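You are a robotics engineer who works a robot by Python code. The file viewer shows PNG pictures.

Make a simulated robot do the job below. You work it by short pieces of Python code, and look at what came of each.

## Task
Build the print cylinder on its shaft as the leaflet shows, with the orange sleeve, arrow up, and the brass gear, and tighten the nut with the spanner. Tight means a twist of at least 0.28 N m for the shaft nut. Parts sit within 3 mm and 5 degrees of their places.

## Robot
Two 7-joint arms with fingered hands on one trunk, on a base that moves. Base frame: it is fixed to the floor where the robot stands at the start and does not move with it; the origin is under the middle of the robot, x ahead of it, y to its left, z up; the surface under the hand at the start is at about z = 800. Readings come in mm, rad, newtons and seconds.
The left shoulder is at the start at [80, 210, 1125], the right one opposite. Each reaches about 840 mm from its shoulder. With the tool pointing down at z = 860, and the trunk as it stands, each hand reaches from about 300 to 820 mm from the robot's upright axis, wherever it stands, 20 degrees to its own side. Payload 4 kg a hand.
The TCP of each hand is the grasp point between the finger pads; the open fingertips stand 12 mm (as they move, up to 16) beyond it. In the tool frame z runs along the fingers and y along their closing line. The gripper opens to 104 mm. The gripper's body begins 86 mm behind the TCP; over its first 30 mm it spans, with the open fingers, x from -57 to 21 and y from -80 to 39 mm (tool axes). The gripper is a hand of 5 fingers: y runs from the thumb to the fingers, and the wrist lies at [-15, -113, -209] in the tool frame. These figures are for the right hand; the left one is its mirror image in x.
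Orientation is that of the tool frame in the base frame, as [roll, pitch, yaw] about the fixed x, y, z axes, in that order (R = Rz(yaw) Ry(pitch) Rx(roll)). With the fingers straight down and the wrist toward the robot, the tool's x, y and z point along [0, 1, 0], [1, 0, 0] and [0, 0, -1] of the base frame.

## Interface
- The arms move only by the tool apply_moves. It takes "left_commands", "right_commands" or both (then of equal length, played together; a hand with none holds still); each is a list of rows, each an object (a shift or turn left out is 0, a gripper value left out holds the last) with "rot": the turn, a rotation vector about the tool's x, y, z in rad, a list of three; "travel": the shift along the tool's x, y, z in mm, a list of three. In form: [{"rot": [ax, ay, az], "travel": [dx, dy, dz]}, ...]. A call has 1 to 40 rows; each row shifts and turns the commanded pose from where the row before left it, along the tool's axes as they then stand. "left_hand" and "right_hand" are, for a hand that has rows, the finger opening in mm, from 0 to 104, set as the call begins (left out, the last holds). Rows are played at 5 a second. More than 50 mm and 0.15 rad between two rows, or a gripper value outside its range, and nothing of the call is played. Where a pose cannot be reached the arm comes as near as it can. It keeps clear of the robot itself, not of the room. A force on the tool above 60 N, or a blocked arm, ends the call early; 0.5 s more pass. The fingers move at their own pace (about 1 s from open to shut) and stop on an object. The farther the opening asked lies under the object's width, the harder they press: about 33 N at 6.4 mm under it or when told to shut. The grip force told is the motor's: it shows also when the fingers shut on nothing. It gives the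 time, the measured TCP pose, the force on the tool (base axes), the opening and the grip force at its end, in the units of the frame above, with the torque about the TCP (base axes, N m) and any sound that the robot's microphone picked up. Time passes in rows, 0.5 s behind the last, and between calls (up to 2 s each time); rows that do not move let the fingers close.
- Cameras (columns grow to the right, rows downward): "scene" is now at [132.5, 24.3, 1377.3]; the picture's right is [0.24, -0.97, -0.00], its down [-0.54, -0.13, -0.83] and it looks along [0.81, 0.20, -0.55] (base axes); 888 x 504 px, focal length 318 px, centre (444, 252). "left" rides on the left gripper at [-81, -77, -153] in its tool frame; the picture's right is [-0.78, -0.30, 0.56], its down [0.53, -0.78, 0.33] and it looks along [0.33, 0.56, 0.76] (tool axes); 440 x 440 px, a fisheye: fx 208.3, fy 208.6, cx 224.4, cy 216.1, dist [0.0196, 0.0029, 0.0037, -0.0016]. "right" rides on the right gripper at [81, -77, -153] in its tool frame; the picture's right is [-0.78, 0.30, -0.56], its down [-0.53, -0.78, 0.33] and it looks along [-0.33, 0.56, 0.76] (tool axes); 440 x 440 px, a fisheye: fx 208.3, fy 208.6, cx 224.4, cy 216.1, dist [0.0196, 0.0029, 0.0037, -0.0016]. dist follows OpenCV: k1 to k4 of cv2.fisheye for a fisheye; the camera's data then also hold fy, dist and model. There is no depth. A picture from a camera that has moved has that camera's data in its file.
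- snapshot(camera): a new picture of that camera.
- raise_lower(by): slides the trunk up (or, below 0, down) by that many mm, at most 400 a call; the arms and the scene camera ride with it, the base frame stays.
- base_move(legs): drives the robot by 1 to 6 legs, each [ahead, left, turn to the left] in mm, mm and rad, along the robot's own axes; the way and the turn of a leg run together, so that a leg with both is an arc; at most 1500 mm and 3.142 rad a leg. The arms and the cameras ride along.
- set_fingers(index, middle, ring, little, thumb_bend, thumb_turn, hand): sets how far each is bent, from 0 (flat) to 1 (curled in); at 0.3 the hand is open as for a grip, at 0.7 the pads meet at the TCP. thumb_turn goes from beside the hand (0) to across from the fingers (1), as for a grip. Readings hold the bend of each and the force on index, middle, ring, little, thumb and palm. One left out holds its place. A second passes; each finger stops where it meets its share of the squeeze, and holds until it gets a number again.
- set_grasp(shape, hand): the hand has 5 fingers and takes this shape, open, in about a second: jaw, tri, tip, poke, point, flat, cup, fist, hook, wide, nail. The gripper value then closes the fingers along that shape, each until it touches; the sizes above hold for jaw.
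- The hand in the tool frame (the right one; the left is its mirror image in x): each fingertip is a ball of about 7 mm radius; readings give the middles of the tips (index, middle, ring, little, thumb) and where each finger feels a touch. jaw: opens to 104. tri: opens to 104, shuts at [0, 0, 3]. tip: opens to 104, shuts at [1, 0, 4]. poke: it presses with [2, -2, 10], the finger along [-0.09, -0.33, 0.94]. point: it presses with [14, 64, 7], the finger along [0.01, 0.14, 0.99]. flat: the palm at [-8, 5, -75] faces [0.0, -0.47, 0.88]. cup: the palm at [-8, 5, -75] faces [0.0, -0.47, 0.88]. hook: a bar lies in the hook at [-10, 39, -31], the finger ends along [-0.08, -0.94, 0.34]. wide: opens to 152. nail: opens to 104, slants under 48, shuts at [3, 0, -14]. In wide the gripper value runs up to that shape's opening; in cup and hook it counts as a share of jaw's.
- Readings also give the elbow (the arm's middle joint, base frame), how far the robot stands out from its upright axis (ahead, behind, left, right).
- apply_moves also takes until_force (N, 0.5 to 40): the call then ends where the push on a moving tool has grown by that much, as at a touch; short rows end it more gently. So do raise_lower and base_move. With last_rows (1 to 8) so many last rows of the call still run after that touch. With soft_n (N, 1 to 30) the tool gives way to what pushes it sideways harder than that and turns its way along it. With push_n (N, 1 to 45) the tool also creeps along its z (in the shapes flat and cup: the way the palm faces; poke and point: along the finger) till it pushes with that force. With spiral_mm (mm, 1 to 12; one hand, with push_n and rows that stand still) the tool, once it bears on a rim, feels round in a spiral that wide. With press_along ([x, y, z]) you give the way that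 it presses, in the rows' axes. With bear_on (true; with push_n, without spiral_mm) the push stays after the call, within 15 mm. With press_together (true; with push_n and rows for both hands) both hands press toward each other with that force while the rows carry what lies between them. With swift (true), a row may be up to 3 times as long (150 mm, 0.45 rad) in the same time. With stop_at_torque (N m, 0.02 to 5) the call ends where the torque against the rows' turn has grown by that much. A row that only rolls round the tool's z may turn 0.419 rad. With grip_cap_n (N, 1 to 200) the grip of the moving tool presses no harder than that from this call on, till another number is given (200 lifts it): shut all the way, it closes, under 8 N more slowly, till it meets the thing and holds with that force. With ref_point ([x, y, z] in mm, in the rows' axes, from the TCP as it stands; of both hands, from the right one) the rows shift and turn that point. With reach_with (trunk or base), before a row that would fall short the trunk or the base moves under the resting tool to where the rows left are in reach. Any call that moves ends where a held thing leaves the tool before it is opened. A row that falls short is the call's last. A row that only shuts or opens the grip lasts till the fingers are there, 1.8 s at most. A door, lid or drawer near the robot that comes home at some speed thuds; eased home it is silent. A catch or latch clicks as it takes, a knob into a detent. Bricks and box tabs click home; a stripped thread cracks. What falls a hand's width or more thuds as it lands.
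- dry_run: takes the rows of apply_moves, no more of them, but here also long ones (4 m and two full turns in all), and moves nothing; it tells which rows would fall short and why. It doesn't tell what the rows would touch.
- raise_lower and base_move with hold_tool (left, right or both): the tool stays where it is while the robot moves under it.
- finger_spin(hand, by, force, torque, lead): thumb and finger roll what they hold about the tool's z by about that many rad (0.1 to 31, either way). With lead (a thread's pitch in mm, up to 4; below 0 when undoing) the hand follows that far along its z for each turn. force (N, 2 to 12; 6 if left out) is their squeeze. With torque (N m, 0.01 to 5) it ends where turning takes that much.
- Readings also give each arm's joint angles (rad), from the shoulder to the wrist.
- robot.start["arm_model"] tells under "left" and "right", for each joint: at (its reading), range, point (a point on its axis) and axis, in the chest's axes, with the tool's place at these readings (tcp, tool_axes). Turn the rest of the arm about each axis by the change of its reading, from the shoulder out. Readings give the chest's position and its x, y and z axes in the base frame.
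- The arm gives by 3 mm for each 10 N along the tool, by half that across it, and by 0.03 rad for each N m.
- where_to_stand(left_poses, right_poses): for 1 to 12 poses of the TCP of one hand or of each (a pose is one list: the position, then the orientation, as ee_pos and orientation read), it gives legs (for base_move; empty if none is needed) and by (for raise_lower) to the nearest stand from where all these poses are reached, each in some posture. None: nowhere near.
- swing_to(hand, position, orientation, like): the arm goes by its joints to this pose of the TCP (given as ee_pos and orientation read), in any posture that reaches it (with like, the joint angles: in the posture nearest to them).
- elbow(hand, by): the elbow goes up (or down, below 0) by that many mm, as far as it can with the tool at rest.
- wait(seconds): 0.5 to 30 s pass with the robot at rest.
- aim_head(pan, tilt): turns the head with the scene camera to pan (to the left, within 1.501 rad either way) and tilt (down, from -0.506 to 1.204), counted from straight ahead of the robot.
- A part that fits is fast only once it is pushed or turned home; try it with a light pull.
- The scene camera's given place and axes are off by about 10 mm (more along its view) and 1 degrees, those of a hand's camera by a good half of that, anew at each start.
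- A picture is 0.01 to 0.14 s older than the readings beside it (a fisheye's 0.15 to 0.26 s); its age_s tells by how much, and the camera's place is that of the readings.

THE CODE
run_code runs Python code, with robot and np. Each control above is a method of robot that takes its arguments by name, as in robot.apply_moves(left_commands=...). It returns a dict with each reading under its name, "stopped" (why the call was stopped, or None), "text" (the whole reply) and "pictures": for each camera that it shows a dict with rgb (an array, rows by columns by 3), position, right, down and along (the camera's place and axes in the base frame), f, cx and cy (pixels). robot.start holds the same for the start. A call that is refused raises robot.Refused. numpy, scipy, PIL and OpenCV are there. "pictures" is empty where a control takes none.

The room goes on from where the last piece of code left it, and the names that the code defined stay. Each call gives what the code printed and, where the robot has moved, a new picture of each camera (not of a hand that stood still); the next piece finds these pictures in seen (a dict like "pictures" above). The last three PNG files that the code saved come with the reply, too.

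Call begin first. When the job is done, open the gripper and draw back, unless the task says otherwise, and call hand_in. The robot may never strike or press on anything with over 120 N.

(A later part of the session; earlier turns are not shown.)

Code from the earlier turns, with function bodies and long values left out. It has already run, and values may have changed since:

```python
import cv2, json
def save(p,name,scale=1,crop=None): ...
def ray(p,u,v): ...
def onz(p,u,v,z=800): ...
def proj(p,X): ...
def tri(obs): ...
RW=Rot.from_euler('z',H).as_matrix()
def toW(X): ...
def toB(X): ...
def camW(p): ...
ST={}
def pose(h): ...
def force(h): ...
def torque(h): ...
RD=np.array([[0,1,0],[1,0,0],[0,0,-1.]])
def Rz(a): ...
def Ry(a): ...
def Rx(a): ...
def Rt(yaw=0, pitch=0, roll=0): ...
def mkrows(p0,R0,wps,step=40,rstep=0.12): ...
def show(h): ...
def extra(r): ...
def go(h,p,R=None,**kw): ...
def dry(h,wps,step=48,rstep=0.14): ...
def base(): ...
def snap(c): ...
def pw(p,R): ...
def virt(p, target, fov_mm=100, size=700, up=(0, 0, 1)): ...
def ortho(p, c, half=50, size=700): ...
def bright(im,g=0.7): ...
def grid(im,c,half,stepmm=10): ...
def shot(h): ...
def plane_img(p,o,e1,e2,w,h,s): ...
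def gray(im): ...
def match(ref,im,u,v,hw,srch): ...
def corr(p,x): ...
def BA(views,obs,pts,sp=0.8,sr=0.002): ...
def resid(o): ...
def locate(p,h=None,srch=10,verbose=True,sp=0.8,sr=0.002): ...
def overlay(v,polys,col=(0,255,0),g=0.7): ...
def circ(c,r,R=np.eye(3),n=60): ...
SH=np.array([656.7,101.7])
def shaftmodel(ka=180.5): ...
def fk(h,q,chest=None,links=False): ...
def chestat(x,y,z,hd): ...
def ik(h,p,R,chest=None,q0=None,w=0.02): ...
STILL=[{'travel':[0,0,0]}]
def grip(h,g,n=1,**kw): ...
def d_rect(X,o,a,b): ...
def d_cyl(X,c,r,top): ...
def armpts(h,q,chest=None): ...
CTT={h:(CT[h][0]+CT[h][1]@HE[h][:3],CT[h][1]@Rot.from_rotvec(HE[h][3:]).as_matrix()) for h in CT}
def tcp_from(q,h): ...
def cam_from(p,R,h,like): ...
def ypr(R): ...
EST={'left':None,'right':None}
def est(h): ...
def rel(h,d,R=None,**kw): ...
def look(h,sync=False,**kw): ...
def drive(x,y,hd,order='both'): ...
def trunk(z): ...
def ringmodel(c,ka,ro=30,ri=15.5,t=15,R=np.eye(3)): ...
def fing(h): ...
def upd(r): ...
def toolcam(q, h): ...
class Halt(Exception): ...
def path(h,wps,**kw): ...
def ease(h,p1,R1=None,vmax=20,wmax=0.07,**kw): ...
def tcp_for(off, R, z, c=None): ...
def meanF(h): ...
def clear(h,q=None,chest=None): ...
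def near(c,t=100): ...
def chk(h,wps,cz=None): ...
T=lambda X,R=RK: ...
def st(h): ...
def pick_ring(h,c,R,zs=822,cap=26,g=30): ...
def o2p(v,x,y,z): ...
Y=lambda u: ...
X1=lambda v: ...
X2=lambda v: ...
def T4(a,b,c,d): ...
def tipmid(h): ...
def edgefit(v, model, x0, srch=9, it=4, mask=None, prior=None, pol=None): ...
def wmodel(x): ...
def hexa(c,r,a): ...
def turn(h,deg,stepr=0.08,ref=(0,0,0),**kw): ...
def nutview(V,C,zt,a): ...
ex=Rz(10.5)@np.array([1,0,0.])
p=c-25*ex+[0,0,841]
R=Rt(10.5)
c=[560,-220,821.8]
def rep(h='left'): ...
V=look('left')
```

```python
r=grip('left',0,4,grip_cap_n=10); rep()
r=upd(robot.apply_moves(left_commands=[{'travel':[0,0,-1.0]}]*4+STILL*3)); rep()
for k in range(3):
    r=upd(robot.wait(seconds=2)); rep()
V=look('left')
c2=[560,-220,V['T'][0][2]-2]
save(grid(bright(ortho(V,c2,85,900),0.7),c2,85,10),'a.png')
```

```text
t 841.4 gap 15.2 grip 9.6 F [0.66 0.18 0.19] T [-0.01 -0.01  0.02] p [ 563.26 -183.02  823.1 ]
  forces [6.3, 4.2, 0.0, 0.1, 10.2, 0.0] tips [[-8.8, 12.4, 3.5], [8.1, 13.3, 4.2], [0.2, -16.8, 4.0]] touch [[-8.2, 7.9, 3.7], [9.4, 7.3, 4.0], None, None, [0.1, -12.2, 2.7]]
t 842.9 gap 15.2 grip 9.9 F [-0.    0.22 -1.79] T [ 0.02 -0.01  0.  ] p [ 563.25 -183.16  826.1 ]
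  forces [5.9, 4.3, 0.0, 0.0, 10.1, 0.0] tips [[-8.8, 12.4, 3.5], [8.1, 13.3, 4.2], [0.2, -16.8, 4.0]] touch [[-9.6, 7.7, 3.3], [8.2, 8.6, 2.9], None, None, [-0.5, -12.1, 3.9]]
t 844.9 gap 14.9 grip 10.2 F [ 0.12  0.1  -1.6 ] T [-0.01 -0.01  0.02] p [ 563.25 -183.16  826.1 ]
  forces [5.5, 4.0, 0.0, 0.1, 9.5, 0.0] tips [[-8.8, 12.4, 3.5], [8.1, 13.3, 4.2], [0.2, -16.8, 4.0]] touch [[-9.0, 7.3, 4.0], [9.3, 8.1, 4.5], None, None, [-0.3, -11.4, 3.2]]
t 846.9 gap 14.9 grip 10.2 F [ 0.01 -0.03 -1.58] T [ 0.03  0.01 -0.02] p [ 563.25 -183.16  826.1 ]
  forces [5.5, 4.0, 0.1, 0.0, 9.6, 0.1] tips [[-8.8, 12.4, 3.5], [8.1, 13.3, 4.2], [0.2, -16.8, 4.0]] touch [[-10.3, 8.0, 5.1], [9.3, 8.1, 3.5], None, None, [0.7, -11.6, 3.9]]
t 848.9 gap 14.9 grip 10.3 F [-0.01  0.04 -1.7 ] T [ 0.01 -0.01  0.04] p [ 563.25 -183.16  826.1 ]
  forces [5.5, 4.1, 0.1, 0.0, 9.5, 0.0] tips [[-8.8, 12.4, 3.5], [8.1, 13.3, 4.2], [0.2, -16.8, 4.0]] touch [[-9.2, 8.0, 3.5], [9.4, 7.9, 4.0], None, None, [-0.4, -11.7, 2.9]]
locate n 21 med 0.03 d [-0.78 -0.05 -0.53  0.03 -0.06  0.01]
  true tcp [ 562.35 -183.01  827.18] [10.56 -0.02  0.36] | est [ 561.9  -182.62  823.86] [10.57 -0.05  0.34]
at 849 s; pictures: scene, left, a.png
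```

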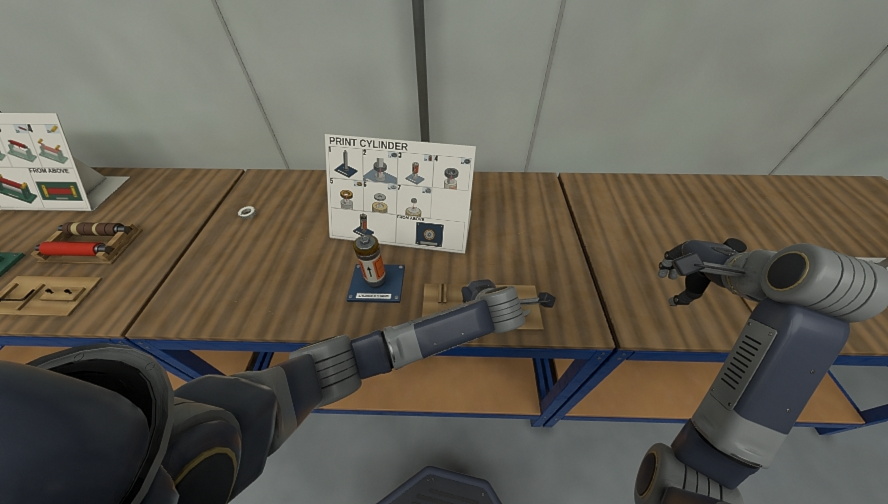

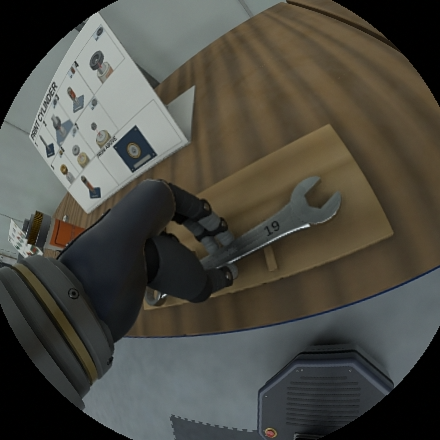

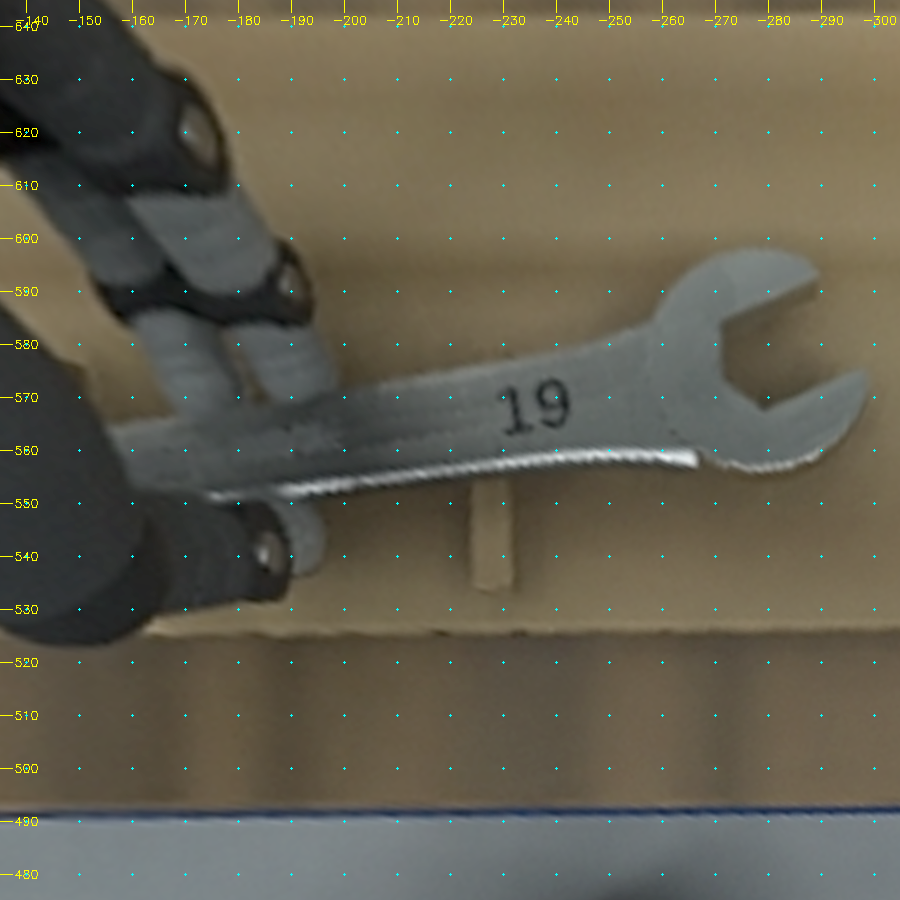

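```python
r=upd(robot.apply_moves(left_commands=[{'travel':[0,0,-1.0]}]*5+STILL*3)); rep()
V1=look('left'); T1=toolcam(V1,'left')
r=upd(robot.wait(seconds=20)); rep()
V2=look('left'); T2=toolcam(V2,'left')
ct=[0,-70,-1]
a=grid(bright(ortho(T1,ct,55,700),0.7),ct,55,10); b=grid(bright(ortho(T2,ct,55,700),0.7),ct,55,10)
save(np.hstack([a,b]),'a.png')
c2=[-5,95,-1]
S=snap('scene')
```

```text
t 850.6 gap 14.9 grip 9.9 F [ 0.22  0.14 -1.31] T [-0.01  0.04  0.02] p [ 562.51 -184.27  831.1 ]
  forces [5.5, 4.0, 0.0, 0.1, 9.6, 0.0] tips [[-8.8, 12.4, 3.5], [8.1, 13.3, 4.2], [0.2, -16.8, 4.0]] touch [[-8.9, 7.2, 4.0], [8.5, 8.1, 3.6], None, None, [-0.4, -12.1, 2.8]]
locate n 21 med 0.04 d [-0.42  1.2  -0.57 -0.09 -0.05 -0.03]
  true tcp [ 562.75 -183.19  831.78] [10.58  0.03  0.36] | est [ 562.51 -184.27  831.1 ] [10.55  0.03  0.17]
t 870.6 gap 13.5 grip 9.8 F [ 0.05 -0.02 -1.7 ] T [ 0.06 -0.01 -0.01] p [ 562.44 -184.34  831.  ]
  forces [5.3, 4.4, 0.0, 0.0, 9.5, 0.1] tips [[-7.8, 12.9, 5.4], [8.3, 12.3, 4.3], [0.2, -16.8, 4.0]] touch [[-8.3, 7.8, 3.7], [7.3, 8.1, 4.0], None, None, [-0.3, -10.6, 2.6]]
locate n 21 med 0.04 d [-0.39  1.22 -0.47 -0.11 -0.04 -0.03]
  true tcp [ 562.63 -183.2   831.67] [10.58  0.    0.37] | est [ 562.44 -184.34  831.  ] [10.55  0.03  0.17]
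at 871 s; pictures: scene, left, a.png
```

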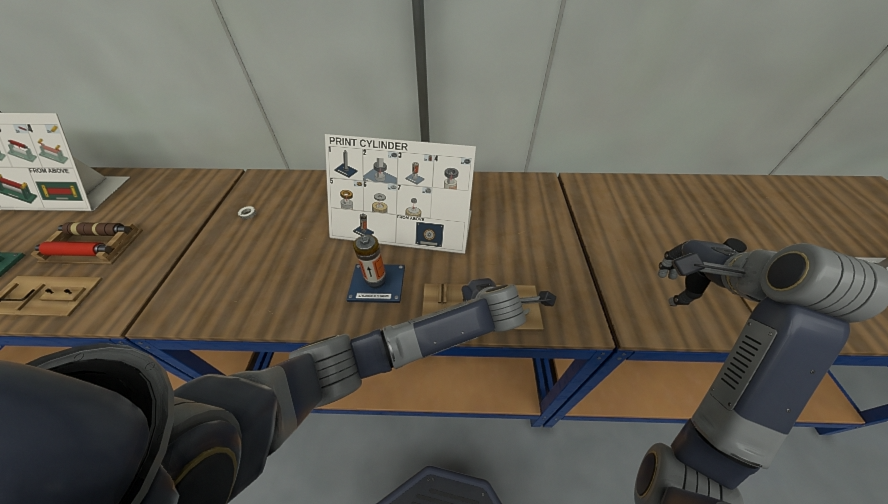

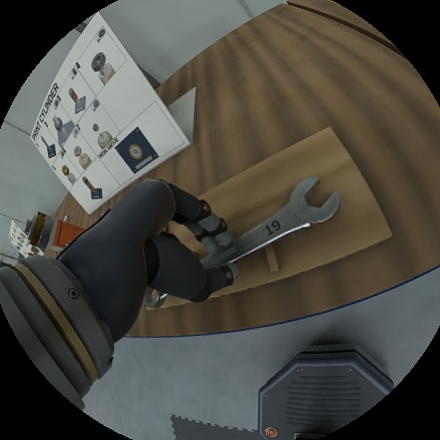

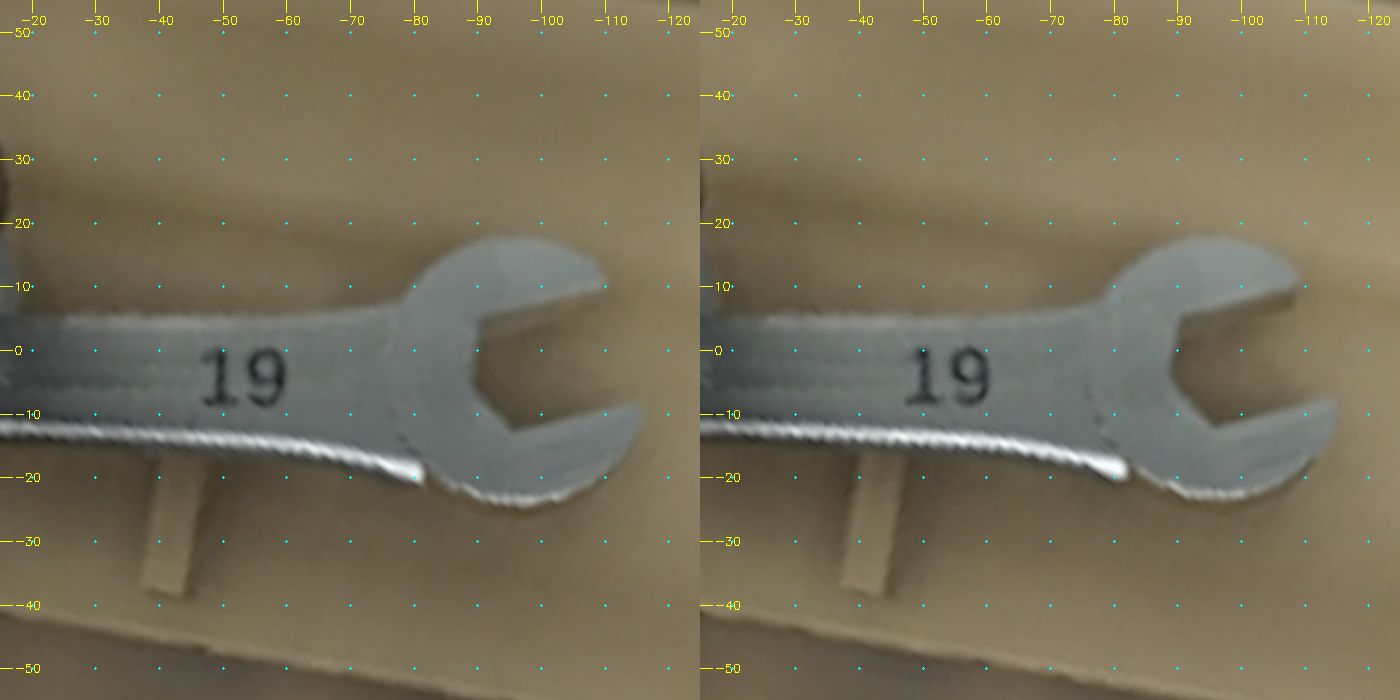

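```python
ct=[0,-85,-1.4]
a=ortho(T1,ct,40,800)
save(grid(bright(a,0.7),ct,40,10),'a.png')
r=upd(robot.wait(seconds=20)); rep()
V3=look('left'); T3=toolcam(V3,'left')
def greymask(T,ct=[0,-85,-1.4]):
    im=ortho(T,ct,40,800).astype(float); im=cv2.GaussianBlur(im,(0,0),2)
    s=(im[...,0]-im[...,2])/(im.sum(-1)+1)
    return s
for T in (T1,T2,T3):
    s=greymask(T); m=s<0.06
    col=m[:,480:560]; rows=np.where(col.any(1))[0]
    cols=np.where(m.any(0))[0]
    print('x extent',40-rows.min()*.1,40-rows.max()*.1,'w',(rows.max()-rows.min())*.1,'tip y',-45-cols.max()*.1)
```

```text
t 890.6 gap 13.4 grip 10.4 F [ 0.06  0.03 -1.68] T [ 0.01  0.01 -0.01] p [ 562.44 -184.34  831.  ]
  forces [6.1, 3.7, 0.0, 0.1, 10.0, 0.1] tips [[-8.6, 12.7, 4.0], [10.0, 13.0, 3.8], [-0.2, -18.1, 3.1]] touch [[-8.9, 6.9, 2.6], [8.3, 8.2, 4.1], None, None, [-0.8, -12.1, 3.2]]
locate n 21 med 0.04 d [-0.36  1.16 -0.49 -0.1  -0.04 -0.03]
  true tcp [ 562.62 -183.19  831.69] [10.58  0.01  0.37] | est [ 562.44 -184.34  831.  ] [10.55  0.03  0.17]
x extent 18.0 -24.299999999999997 w 42.300000000000004 tip y -115.8
x extent 17.9 -23.1 w 41.0 tip y -114.9
x extent 15.5 -26.900000000000006 w 42.400000000000006 tip y -115.60000000000001
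at 891 s; pictures: scene, a.png
```

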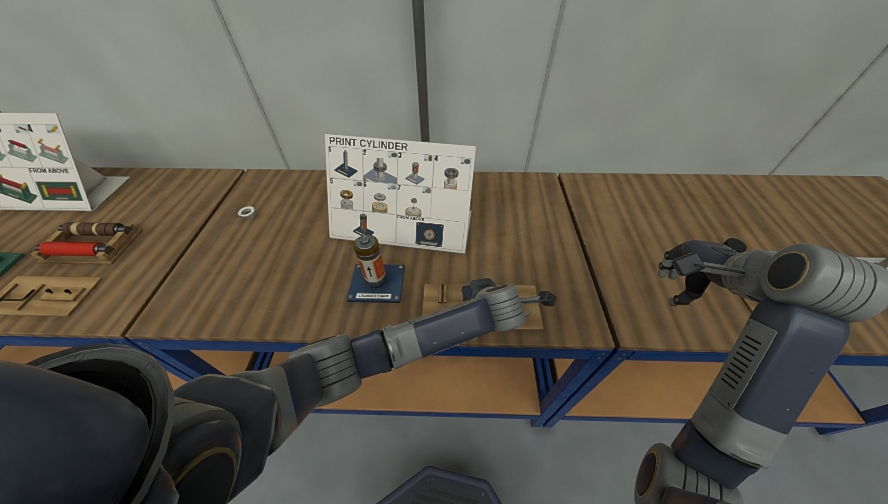

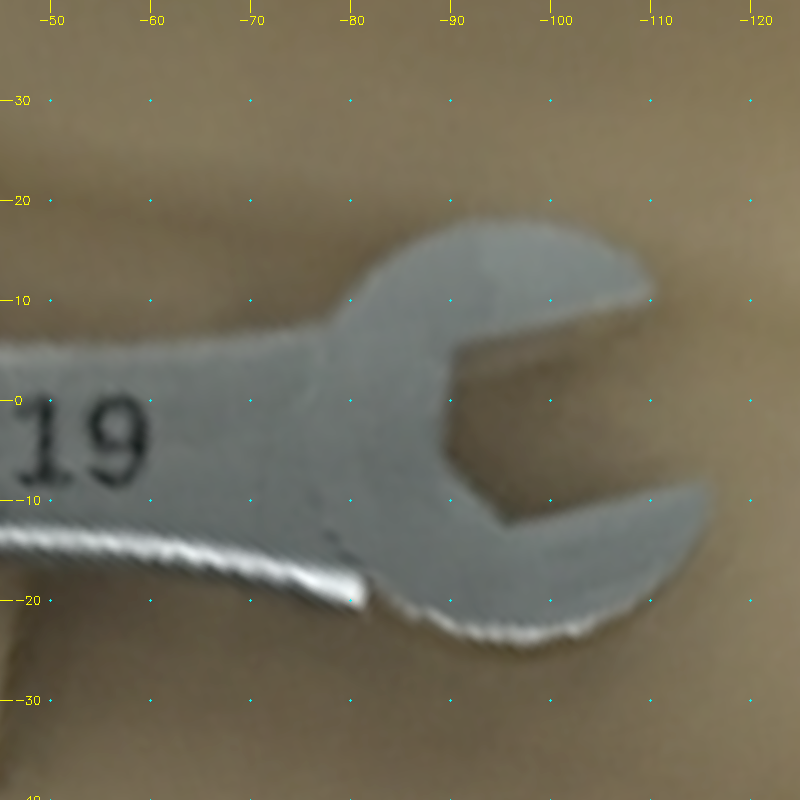

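```python
OFF=np.array([-2.2,-98.8]); JD=-75.2
def sp_tcp(psi,back=0,z=982,off=None,jd=None):
    off=OFF if off is None else off; jd=JD if jd is None else jd
    d=Rz(psi+jd)@np.array([1,0,0.])
    return np.array([SH[0],SH[1],z])-Rz(psi)@np.array([off[0],off[1],0])-back*d
wp=[([555,-183,860],Rt(5)),([540,-100,865],Rt(0)),([540,50,865],Rt(0)),([540,200,865],Rt(0)),([570,250,900],Rt(5)),(sp_tcp(10.2,55,990),Rt(10.2)),(sp_tcp(10.2),Rt(10.2)),(sp_tcp(-20),Rt(-20)),(sp_tcp(-50),Rt(-50))]
print(chk('left',wp))
c=cam_from(np.array([740,-50,965.]),Rt(55,42),'right',snap('right'))
print(c['position'],c['along'])
print(chk('right',[([740,-50,965],Rt(55,42))]))
print(base())
```

```text
[ 555 -183  860] 0.0 [ 0.08  0.61 -1.11  1.36 -0.07 -1.45  1.27] {}
[ 540 -100  865] 0.0 [ 0.53  0.38 -1.24  1.65 -0.15 -1.38  0.94] {}
[540  50 865] 0.0 [ 0.89 -0.03 -0.83  1.84 -0.09 -1.19  0.12] {'shaft': (77, 'hand')}
[540 200 865] 0.0 [ 1.16  0.07 -0.59  1.77  0.28 -1.23 -0.39] {}
[570 250 900] 0.0 [ 1.14  0.28 -0.55  1.69  0.33 -1.31 -0.27] {}
[618. 249. 990.] 0.0 [ 0.97  0.58 -0.52  1.67  0.32 -1.51  0.02] {}
[641. 199. 982.] 0.0 [ 0.85  0.58 -0.56  1.64  0.24 -1.48  0.16] {}
[693. 194. 982.] 0.0 [ 0.81  0.79 -0.5   1.29  0.66 -1.39 -0.42] {}
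[734. 164. 982.] 0.0 [ 0.66  1.04 -0.44  0.81  0.93 -1.44 -1.01] {}
None
[ 573.75 -138.37 1029.9 ] [ 0.81  0.56 -0.19]
[740 -50 965] 0.0 [-0.39  0.99  0.39  0.37  1.18 -0.87 -1.72] {}
None
(array([  56.05,  -93.87, 1277.9 ]), np.float64(-10.178897613257073))
at 891 s; pictures: none, as the robot has not moved
```

```python
EST['left']=V3['T']
def headpos(V):
    T=toolcam(V,'left'); ct=[0,-85,-1.4]
    return grid(bright(ortho(T,ct,40,500),0.7),ct,40,10)
ims=[]
r=ease('left',[555,-183,858],Rt(4),vmax=8,wmax=0.03,quiet=True); rep()
ims.append(headpos(look('left')))
r=ease('left',[538,-60,862],Rt(0),vmax=16,wmax=0.03,quiet=True); rep()
ims.append(headpos(look('left')))
save(np.hstack(ims),'a.png')
```

```text
t 892.7 gap 13.4 grip 10.0 F [ 0.06  0.03 -1.68] T [ 0.    0.01 -0.01] p [ 555.11 -183.4   857.9 ]
  forces [6.2, 3.7, 0.0, 0.1, 9.9, 0.0] tips [[-8.6, 12.7, 4.0], [10.0, 13.0, 3.8], [-0.2, -18.1, 3.1]] touch [[-8.3, 8.1, 4.5], [9.7, 7.7, 4.1], None, None, [-0.9, -11.9, 2.7]]
locate n 20 med 0.03 d [-1.47  0.95 -1.18  0.03 -0.08 -0.06]
  true tcp [ 555.17 -182.34  858.93] [ 4.13  0.18 -0.19] | est [ 555. -183.  858.] [ 4. -0.  0.]
t 895.9 gap 13.6 grip 10.3 F [ 0.06  0.03 -1.68] T [0.   0.   0.04] p [538.47 -60.07 862.1 ]
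  forces [5.9, 4.1, 0.0, 0.1, 9.8, 0.0] tips [[-8.6, 12.7, 4.0], [10.0, 13.0, 3.8], [-0.9, -18.1, 3.0]] touch [[-8.6, 6.7, 4.0], [9.1, 8.2, 4.6], None, None, [-1.3, -12.2, 3.0]]
locate n 22 med 0.02 d [ 0.1   0.13 -1.41  0.03 -0.08 -0.05]
  true tcp [538.93 -59.24 863.16] [-0.03  0.06 -0.19] | est [538. -60. 862.] [-0. -0. -0.]
at 896 s; pictures: scene, left, a.png
```

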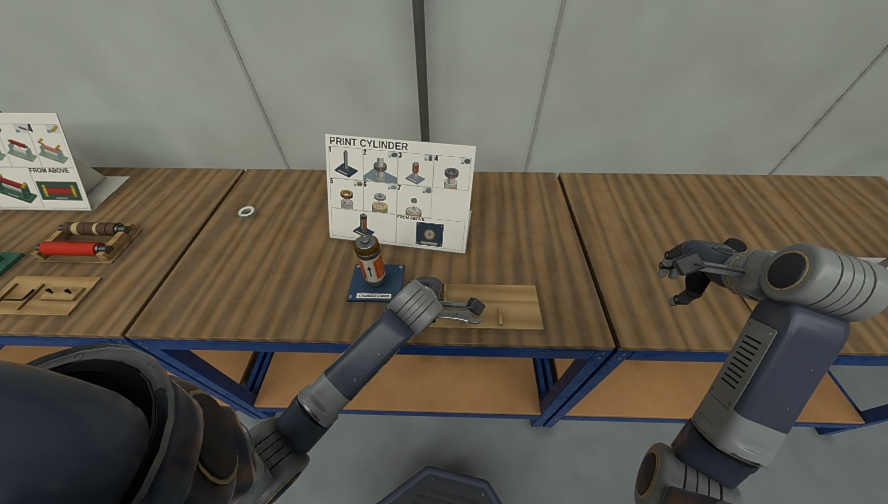

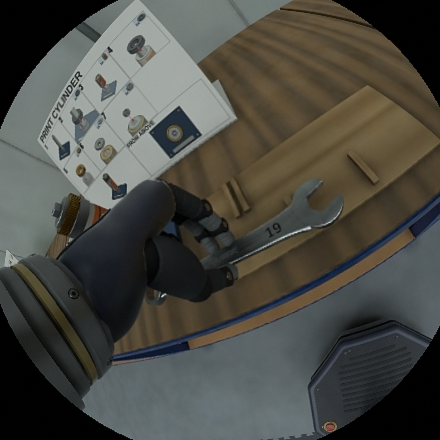

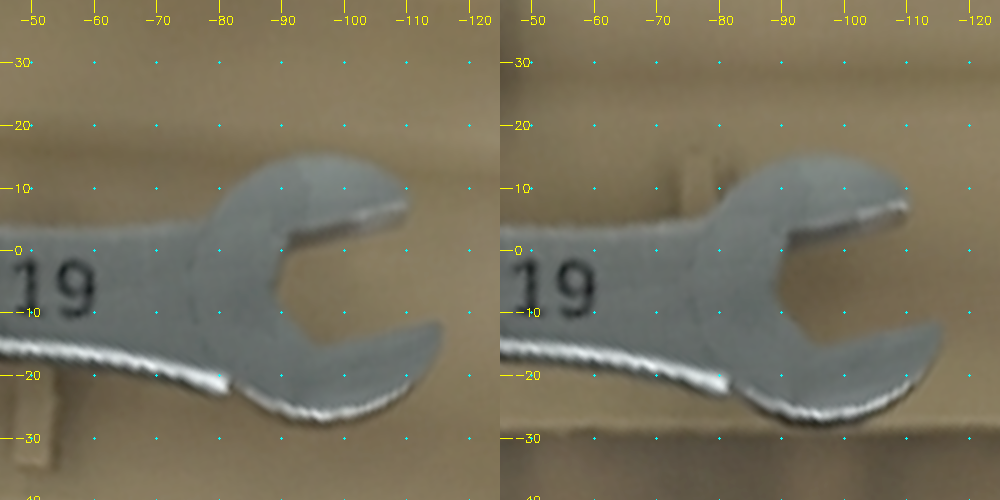

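```python
ims=[]
r=ease('left',[538,245,862],Rt(0),vmax=20,wmax=0.03,quiet=True); rep()
ims.append(headpos(look('left')))
r=ease('left',[585,258,990],Rt(6),vmax=16,wmax=0.03,quiet=True); rep()
r=ease('left',sp_tcp(10.2,55,990),Rt(10.2),vmax=10,wmax=0.03,quiet=True,tail=2); rep()
V=look('left',True)
ims.append(headpos(V))
save(np.hstack(ims),'a.png')
c=[645,125,981.8]
save(grid(bright(ortho(V,c,60,900),0.7),c,60,10),'b.png')
```

```text
t 902.0 gap 14.1 grip 10.3 F [ 0.06  0.03 -1.68] T [-0.01  0.01  0.  ] p [540.28 245.5  861.2 ]
  forces [5.1, 4.3, 0.0, 0.0, 9.4, 0.0] tips [[-8.4, 13.3, 4.4], [8.3, 12.5, 4.8], [0.3, -16.9, 2.8]] touch [[-7.5, 8.3, 3.7], [7.7, 7.9, 3.3], None, None, [-0.5, -12.0, 2.4]]
locate n 9 med 0.04 d [-0.86 -0.38 -0.22  0.05 -0.02 -0.05]
  true tcp [540.57 245.76 861.94] [ 0.03  0.08 -0.19] | est [538. 245. 862.] [ 0. -0.  0.]
t 905.4 gap 13.9 grip 10.2 F [ 0.06  0.03 -1.68] T [ 0.05 -0.01 -0.02] p [586.64 259.68 989.9 ]
  forces [5.3, 4.3, 0.0, 0.0, 9.6, 0.1] tips [[-8.4, 13.3, 4.4], [8.3, 12.5, 4.8], [0.3, -16.9, 2.8]] touch [[-8.7, 8.0, 4.1], [7.0, 7.8, 3.7], None, None, [0.0, -12.2, 3.3]]
t 907.4 gap 13.9 grip 10.2 F [ 0.11  0.02 -2.23] T [-0.01  0.01 -0.02] p [619.08 249.53 988.3 ]
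  forces [5.3, 4.2, 0.0, 0.0, 9.5, 0.0] tips [[-8.4, 13.3, 4.4], [8.3, 12.5, 4.8], [0.3, -16.9, 2.8]] touch [[-8.6, 7.9, 4.6], [7.9, 8.0, 3.9], None, None, [0.0, -12.2, 3.0]]
locate n 18 med 0.03 d [-1.54  0.06  0.28 -0.06 -0.1  -0.1 ]
  true tcp [620.09 250.19 990.03] [10.21  0.11 -0.07] | est [618.13 249.18 990.  ] [10.2 -0.   0. ]
at 907 s; pictures: scene, left, a.png, b.png
```

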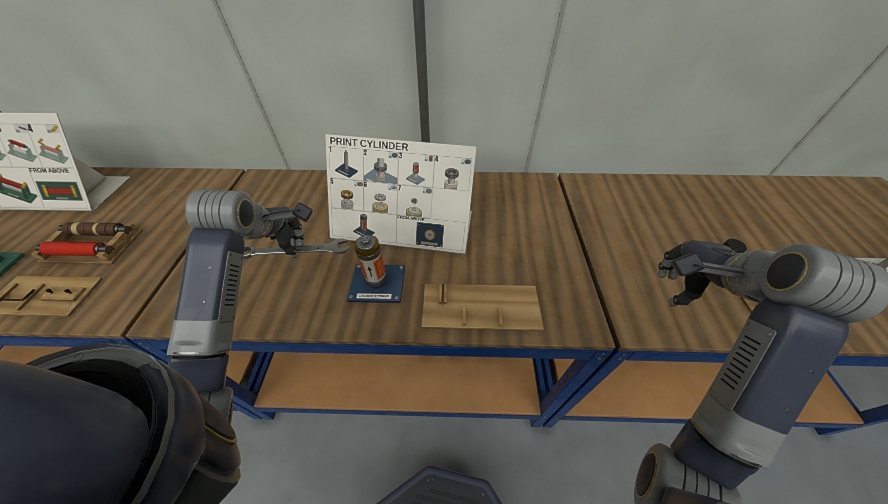

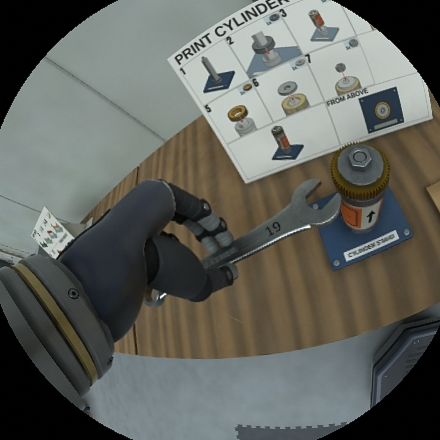

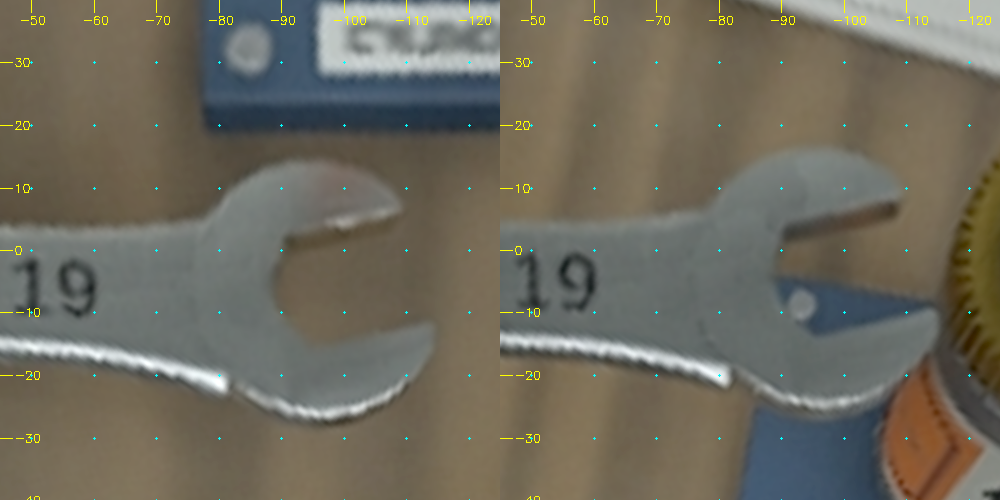

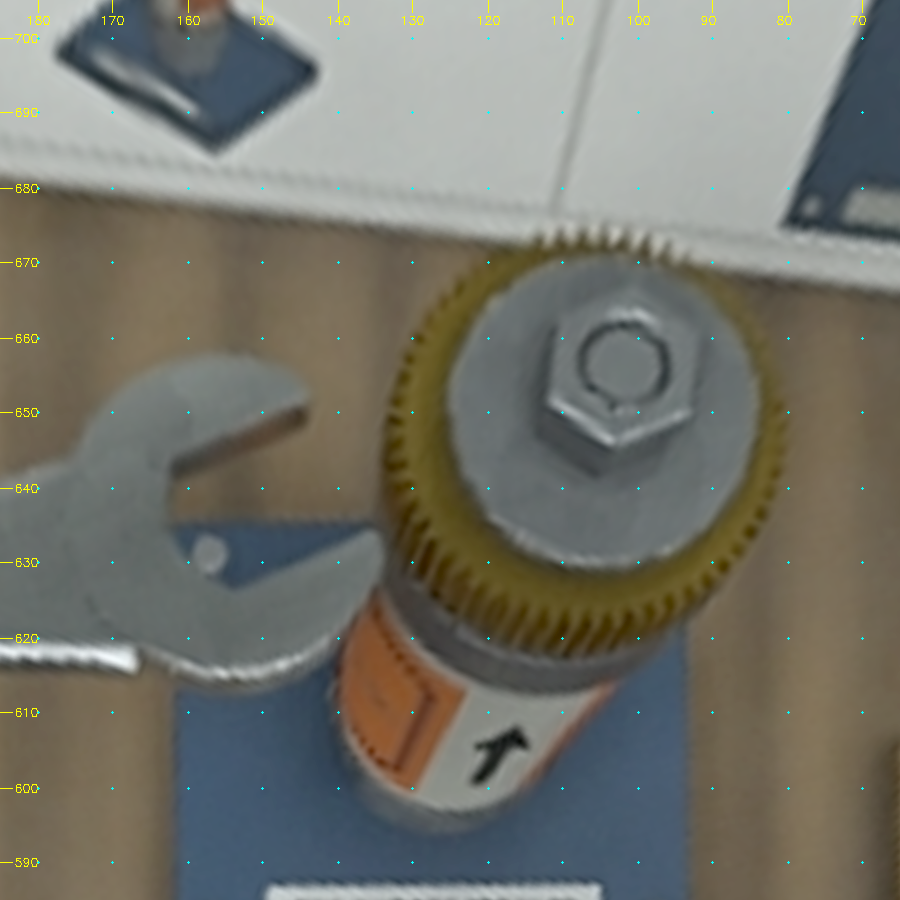

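```python
like=snap('right')
c0,C0=toW(ST['chest position']),RW.T@np.array(ST['chest axes']).T; ch=(c0,C0); q0=np.array(ST['right_joint angles'])
res=[]
tg=np.array([[SH[0],SH[1],977],[635,155,980]])
for az in (195,210,225,240):
  for dist in (170,210):
    cp=np.array([SH[0]+dist*np.cos(np.radians(az)),SH[1]+dist*np.sin(np.radians(az)),1000])
    for yaw in (0,15,30,45,60):
      for pitch in (25,40):
        R=Rt(yaw,pitch); p=cp-R@CTT['right'][0]
        cam=cam_from(p,R,'right',like); uv=proj(cam,tg)
        rr=np.linalg.norm(uv-[224,216],axis=1).max()
        free=all((v<160 or u<180) for u,v in uv)
        ds=np.linalg.norm(p[:2]-SH[:2])
        if rr<185 and free and ds>105 and p[2]>870:
            q,e=ik('right',p,R,ch,q0)
            if e<1: res.append((az,dist,yaw,pitch,np.round(p),uv.round(),round(ds),q.round(2),near(clear('right',q,ch))))
for x in res: print(x)
```

```text
(195, 210, 15, 25, array([613.,   1., 889.]), array([[215., 107.],
       [168.,  70.]]), 110, array([-0.49,  0.53, -0.54,  1.12, -0.5 , -0.71,  0.9 ]), {})
(210, 210, 30, 25, array([640.,  -7., 889.]), array([[215., 107.],
       [173.,  71.]]), 110, array([-0.43,  0.56, -0.4 ,  1.04,  0.08, -0.48,  0.14]), {})
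(225, 210, 30, 40, array([694., -38., 929.]), array([[135., 120.],
       [ 97.,  90.]]), 145, array([-0.27,  0.59, -0.5 ,  0.96,  0.46, -0.16, -0.19]), {})
(225, 210, 45, 25, array([669.,  -7., 889.]), array([[215., 107.],
       [179.,  74.]]), 110, array([-0.4 ,  0.71, -0.29,  0.79,  0.86, -0.53, -0.78]), {})
(240, 170, 45, 40, array([749.,  11., 929.]), array([[132., 125.],
       [ 97.,  93.]]), 129, array([-0.53,  1.03,  0.57,  0.19,  1.24, -0.53, -1.92]), {})
(240, 210, 45, 40, array([729., -24., 929.]), array([[135., 120.],
       [105.,  94.]]), 145, array([-0.51,  0.83,  0.28,  0.54,  1.27, -0.59, -1.62]), {})
(240, 210, 60, 25, array([696.,  -0., 889.]), array([[215., 107.],
       [187.,  79.]]), 110, array([-0.47,  1.04,  0.26,  0.21,  0.96, -0.76, -1.54]), {})
at 907 s; pictures: none, as the robot has not moved
```

```python
print(pose('right')[0],ypr(pose('right')[1]))
wp=[([560,-300,1010],Rt(15,25)),([640,-130,960],Rt(28,40)),([690,-45,927],Rt(30,42))]
chk('right',wp)
EST['right']=None
r=path('right',wp,step=35,rstep=0.1,tail=2)
rep()
VR=look('right'); VL=look('left',True)
v=virt(VR,[645,125,978],120,1000)
save(overlay(v,[circ([SH[0],SH[1],971.7],22),hexa([SH[0],SH[1],981.8],11,-5.5)]),'a.png')
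```

```text
[ 496.2  -491.28 1049.9 ] [-10.64   4.96  -0.12]
[ 560 -300 1010] 0.0 [ 0.29  0.22 -0.34  1.9   0.45 -1.08 -0.35] {}
[ 640 -130  960] 0.0 [ 0.03  0.33 -0.51  1.41  0.63 -0.4  -0.48] {}
[690 -45 927] 0.0 [-0.25  0.56 -0.5   0.98  0.67 -0.11 -0.42] {}
right p [690.74 -43.56 927.3 ] yaw,pitch,roll [29.82 42.09  0.15] F [0.29 0.13 0.1 ] T [-0.01  0.    0.01] gap 40.3 grip 0.0 stop: None
   > left_mean force: [-0.4, 0.4, -1.99]
   > left_touch: [[-9.8, 8.0, 4.3], [9.8, 9.1, 3.3], -, -, [-1.0, -12.1, 3.4]]
   > right_mean force: [0.45, -0.11, -0.03]
   > right joints allow a turn about the tool's z of: [0.0, 0.0]
t 911.0 gap 12.8 grip 9.5 F [-0.57  0.02 -1.99] T [0.   0.01 0.01] p [619.61 250.57 989.8 ]
  forces [5.3, 4.1, 0.0, 0.0, 9.3, 0.0] tips [[-9.7, 12.8, 4.3], [7.6, 14.2, 3.8], [0.3, -16.9, 2.8]] touch [[-9.8, 8.0, 4.3], [9.8, 9.1, 3.3], None, None, [-1.0, -12.1, 3.4]]
locate n 15 med 0.05 d [-1.37 -0.37  2.12 -0.07 -0.13 -0.03]
  true tcp [691.81 -43.39 927.01] [29.87 41.95  0.08] | est [690. -45. 927.] [30. 42. -0.]
locate n 18 med 0.03 d [-0.67 -2.09  1.05  0.03 -0.07 -0.02]
  true tcp [620.54 250.69 989.7 ] [10.1   0.09 -0.08] | est [620.09 250.19 990.03] [10.21  0.11 -0.07]
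at 911 s; pictures: scene, right, a.png
```

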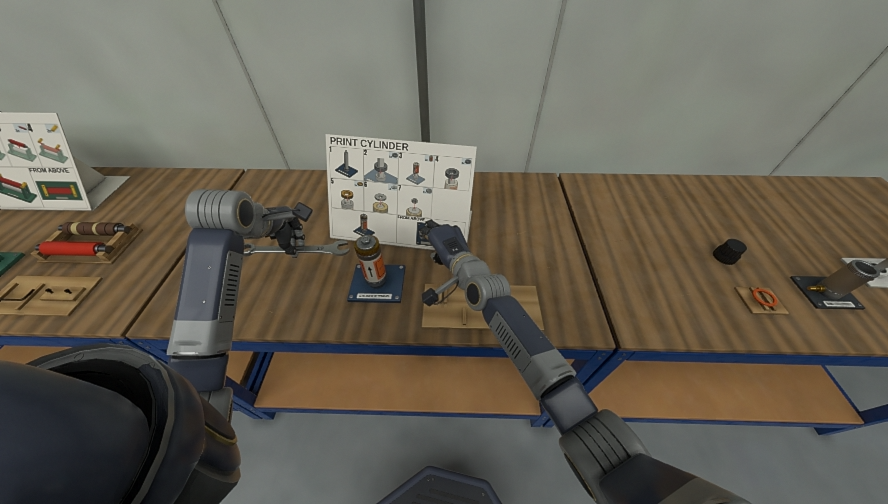

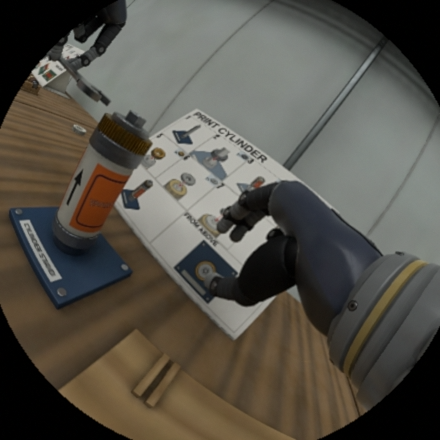

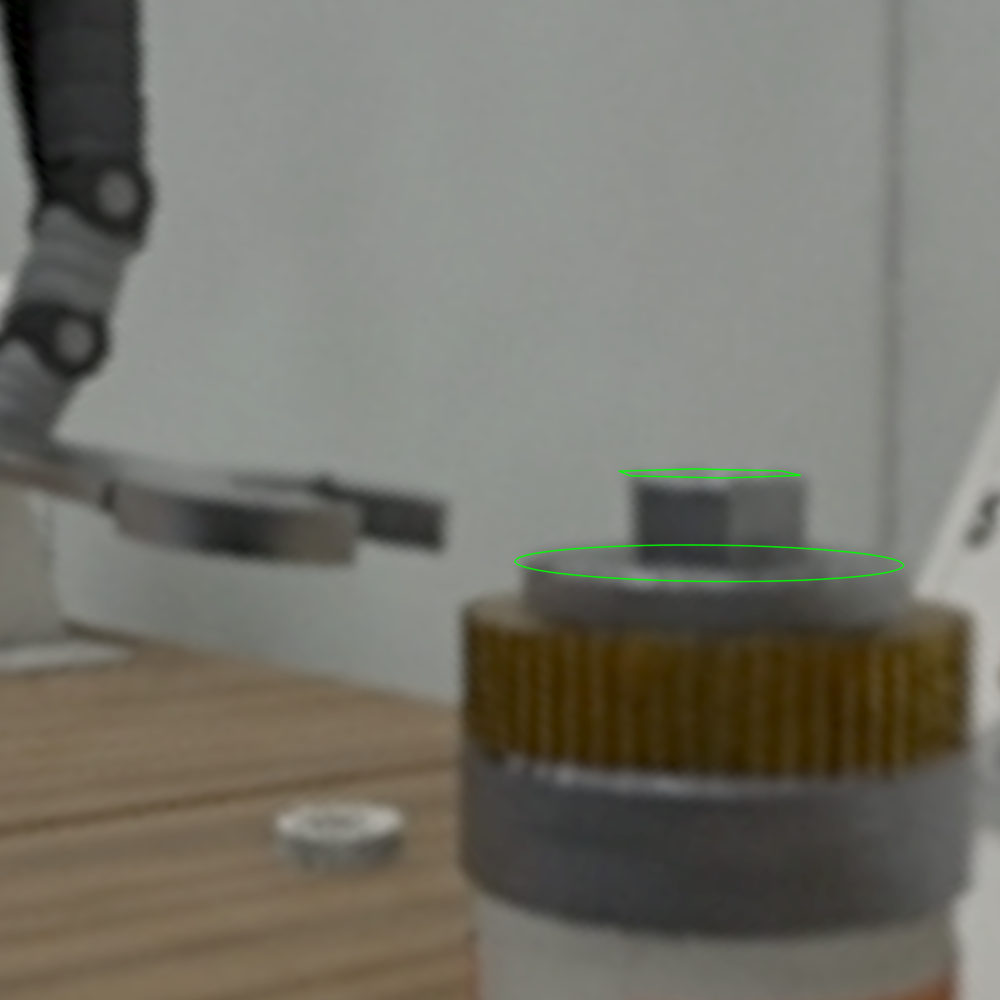

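```python
vr=virt(VR,[636,150,980],90,900); vl=virt(VL,[636,150,980],90,900,up=(1,0,0))
def ticks(im,n=50):
    im=im.copy()
    for k in range(0,im.shape[0],n):
        for j in range(0,im.shape[1],n): cv2.circle(im,(j,k),1,(0,255,255),-1)
    return im
save(ticks(bright(vr['rgb'],0.7)),'a.png'); save(ticks(bright(vl['rgb'],0.7)),'b.png')
```

```text
at 911 s; pictures: a.png, b.png
```

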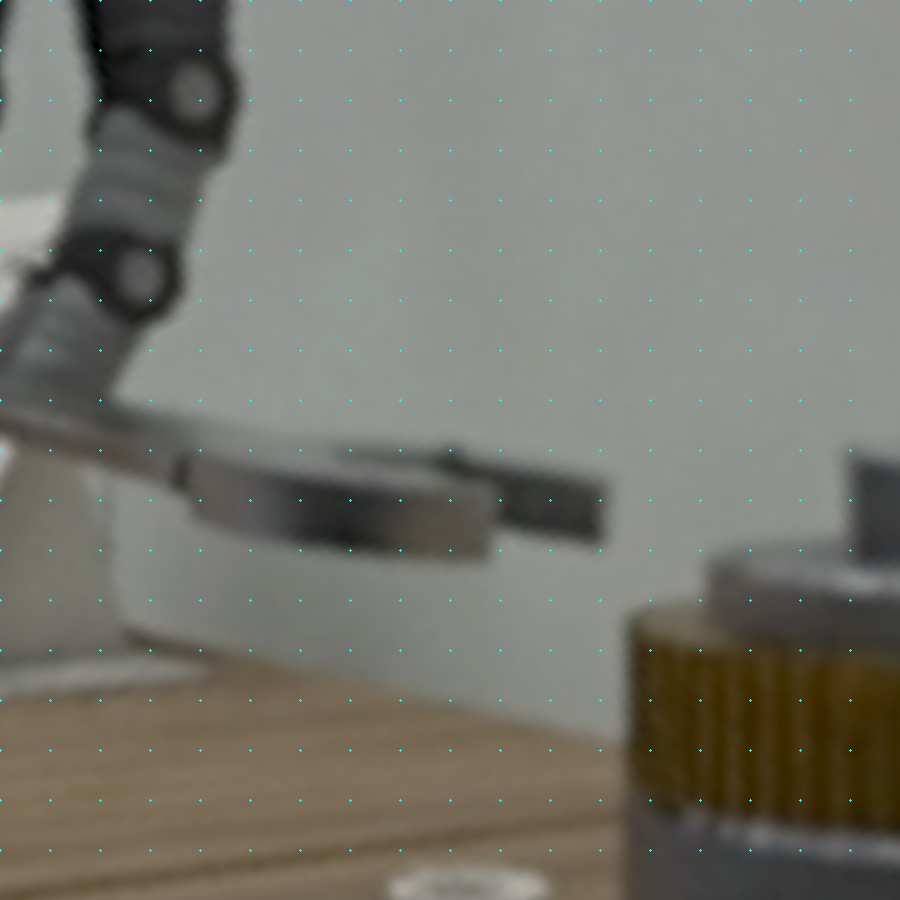

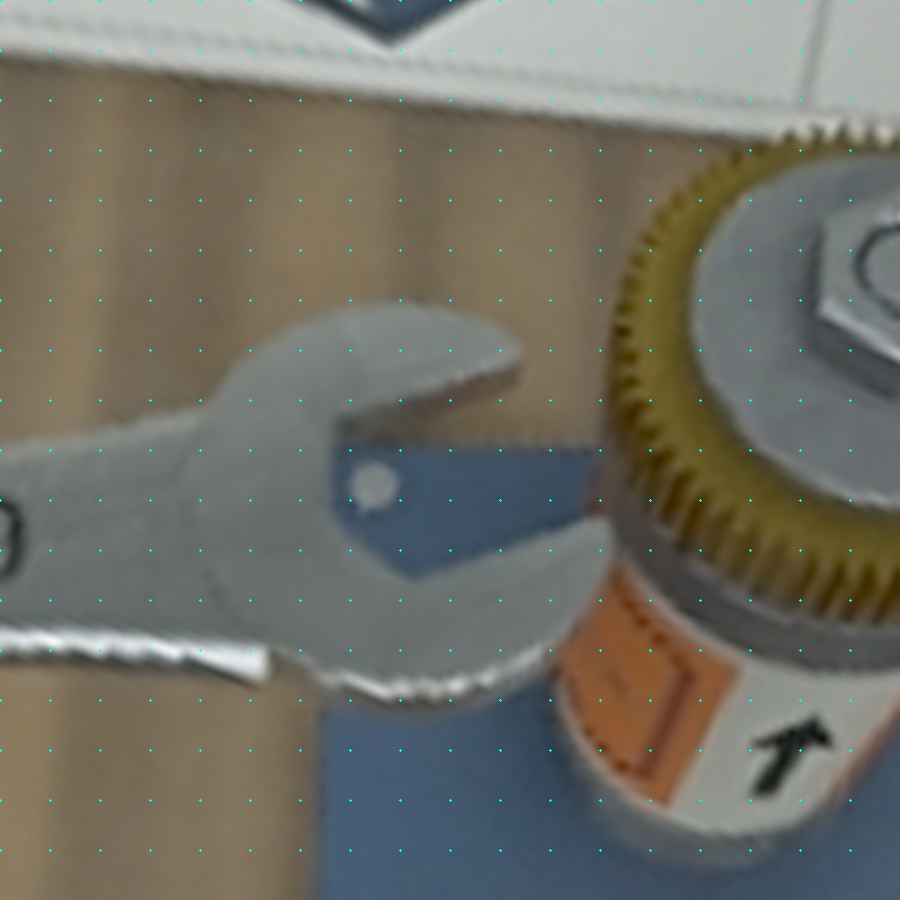

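```python
A,e=tri([(vr,606,484),(vl,524,354)]); print('far tip',A,e)
B,e=tri([(vr,492,490),(vl,612,520)]); print('near tip',B,e)
C,e=tri([(vr,188,458),(vl,268,650)]); print('neck near',C,e)
p,R=VL['T']
for X in (A,B,C): print((RD@R.T@(X-p)).round(1))
print('nut top left corner',tri([(vr,848,455),(vl,818,310)]))
```

```text
far tip [649.16 142.02 976.44] [array([-2.6,  1.2]), array([ 1.4, -2.3])]
near tip [629.89 133.65 977.08] [array([-1.2,  0.5]), array([ 0.6, -1.1])]
neck near [615.38 167.29 978.98] [array([-1.6,  0.4]), array([ 0.8, -1.6])]
[   9.1 -112.   -13.4]
[ -11.3 -116.8  -12.8]
[-19.7 -81.2 -10.8]
nut top left corner (array([652.95, 111.24, 980.34]), [array([-7. ,  4.1]), array([ 4.2, -5.7])])
at 911 s; pictures: none, as the robot has not moved
```

```python
SHO=np.array([-4.4,-100.2,-11.7]); SHR=Ry(2)@Rx(5.7)@Rz(-76.8)
def hand_for(jaw,back=0,ztop=980.3,side=0):
    Rw=Rz(jaw); o=np.array([SH[0],SH[1],ztop])+Rw@np.array([-back,side,0])
    Hh=Rw@SHR.T
    return o-Hh@SHO, Hh@RD
JAW=-65.9
p,R=hand_for(JAW,38,981); print(p,ypr(R))
r=ease('left',p,R,vmax=5,wmax=0.03,quiet=True,tail=2); rep()
def both(c=None,fov=70):
    global VR,VL,vr,vl
    VR=look('right'); VL=look('left',True)
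    c=[650,117,979] if c is None else c
    vr=virt(VR,c,fov,900); vl=virt(VL,c,fov,900,up=(1,0,0))
def spmodel(T=None):
    p,R=VL['T'] if T is None else T; Hh=R@RD.T
    P=np.array([[14.6,9.65,0],[-5.5,9.65,0],[-9.6,0,0],[-5.5,-9.65,0],[14.6,-9.65,0]])
    return p+(SHO+P@SHR.T)@Hh.T
both()
m=spmodel()
save(ticks(overlay(vr,[m,m-[0,0,6.9]])),'a.png'); save(ticks(overlay(vl,[m,hexa([SH[0],SH[1],981.8],11,-5.9)])),'b.png')
```

```text
[626.02 236.2  982.84] [11.1   1.99 -5.7 ]
t 913.4 gap 13.4 grip 10.3 F [ 0.03  0.27 -1.58] T [ 0.01  0.04 -0.02] p [625.23 235.97 983.5 ]
  forces [5.5, 4.2, 0.0, 0.0, 9.8, 0.0] tips [[-9.1, 12.9, 4.4], [8.1, 13.1, 4.2], [-0.4, -16.8, 2.8]] touch [[-9.0, 8.3, 5.4], [7.9, 7.9, 3.9], None, None, [-0.7, -11.8, 3.3]]
locate n 15 med 0.05 d [-0.39 -0.2   0.85 -0.05 -0.06 -0.01]
  true tcp [691.12 -44.27 927.57] [29.84 41.96  0.06] | est [690. -45. 927.] [30. 42. -0.]
locate n 20 med 0.02 d [-1.32 -0.88  0.38  0.02  0.02 -0.09]
  true tcp [625.21 236.07 983.6 ] [10.99  1.9  -5.46] | est [626.02 236.2  982.84] [11.1   1.99 -5.7 ]
at 913 s; pictures: scene, left, a.png, b.png
```

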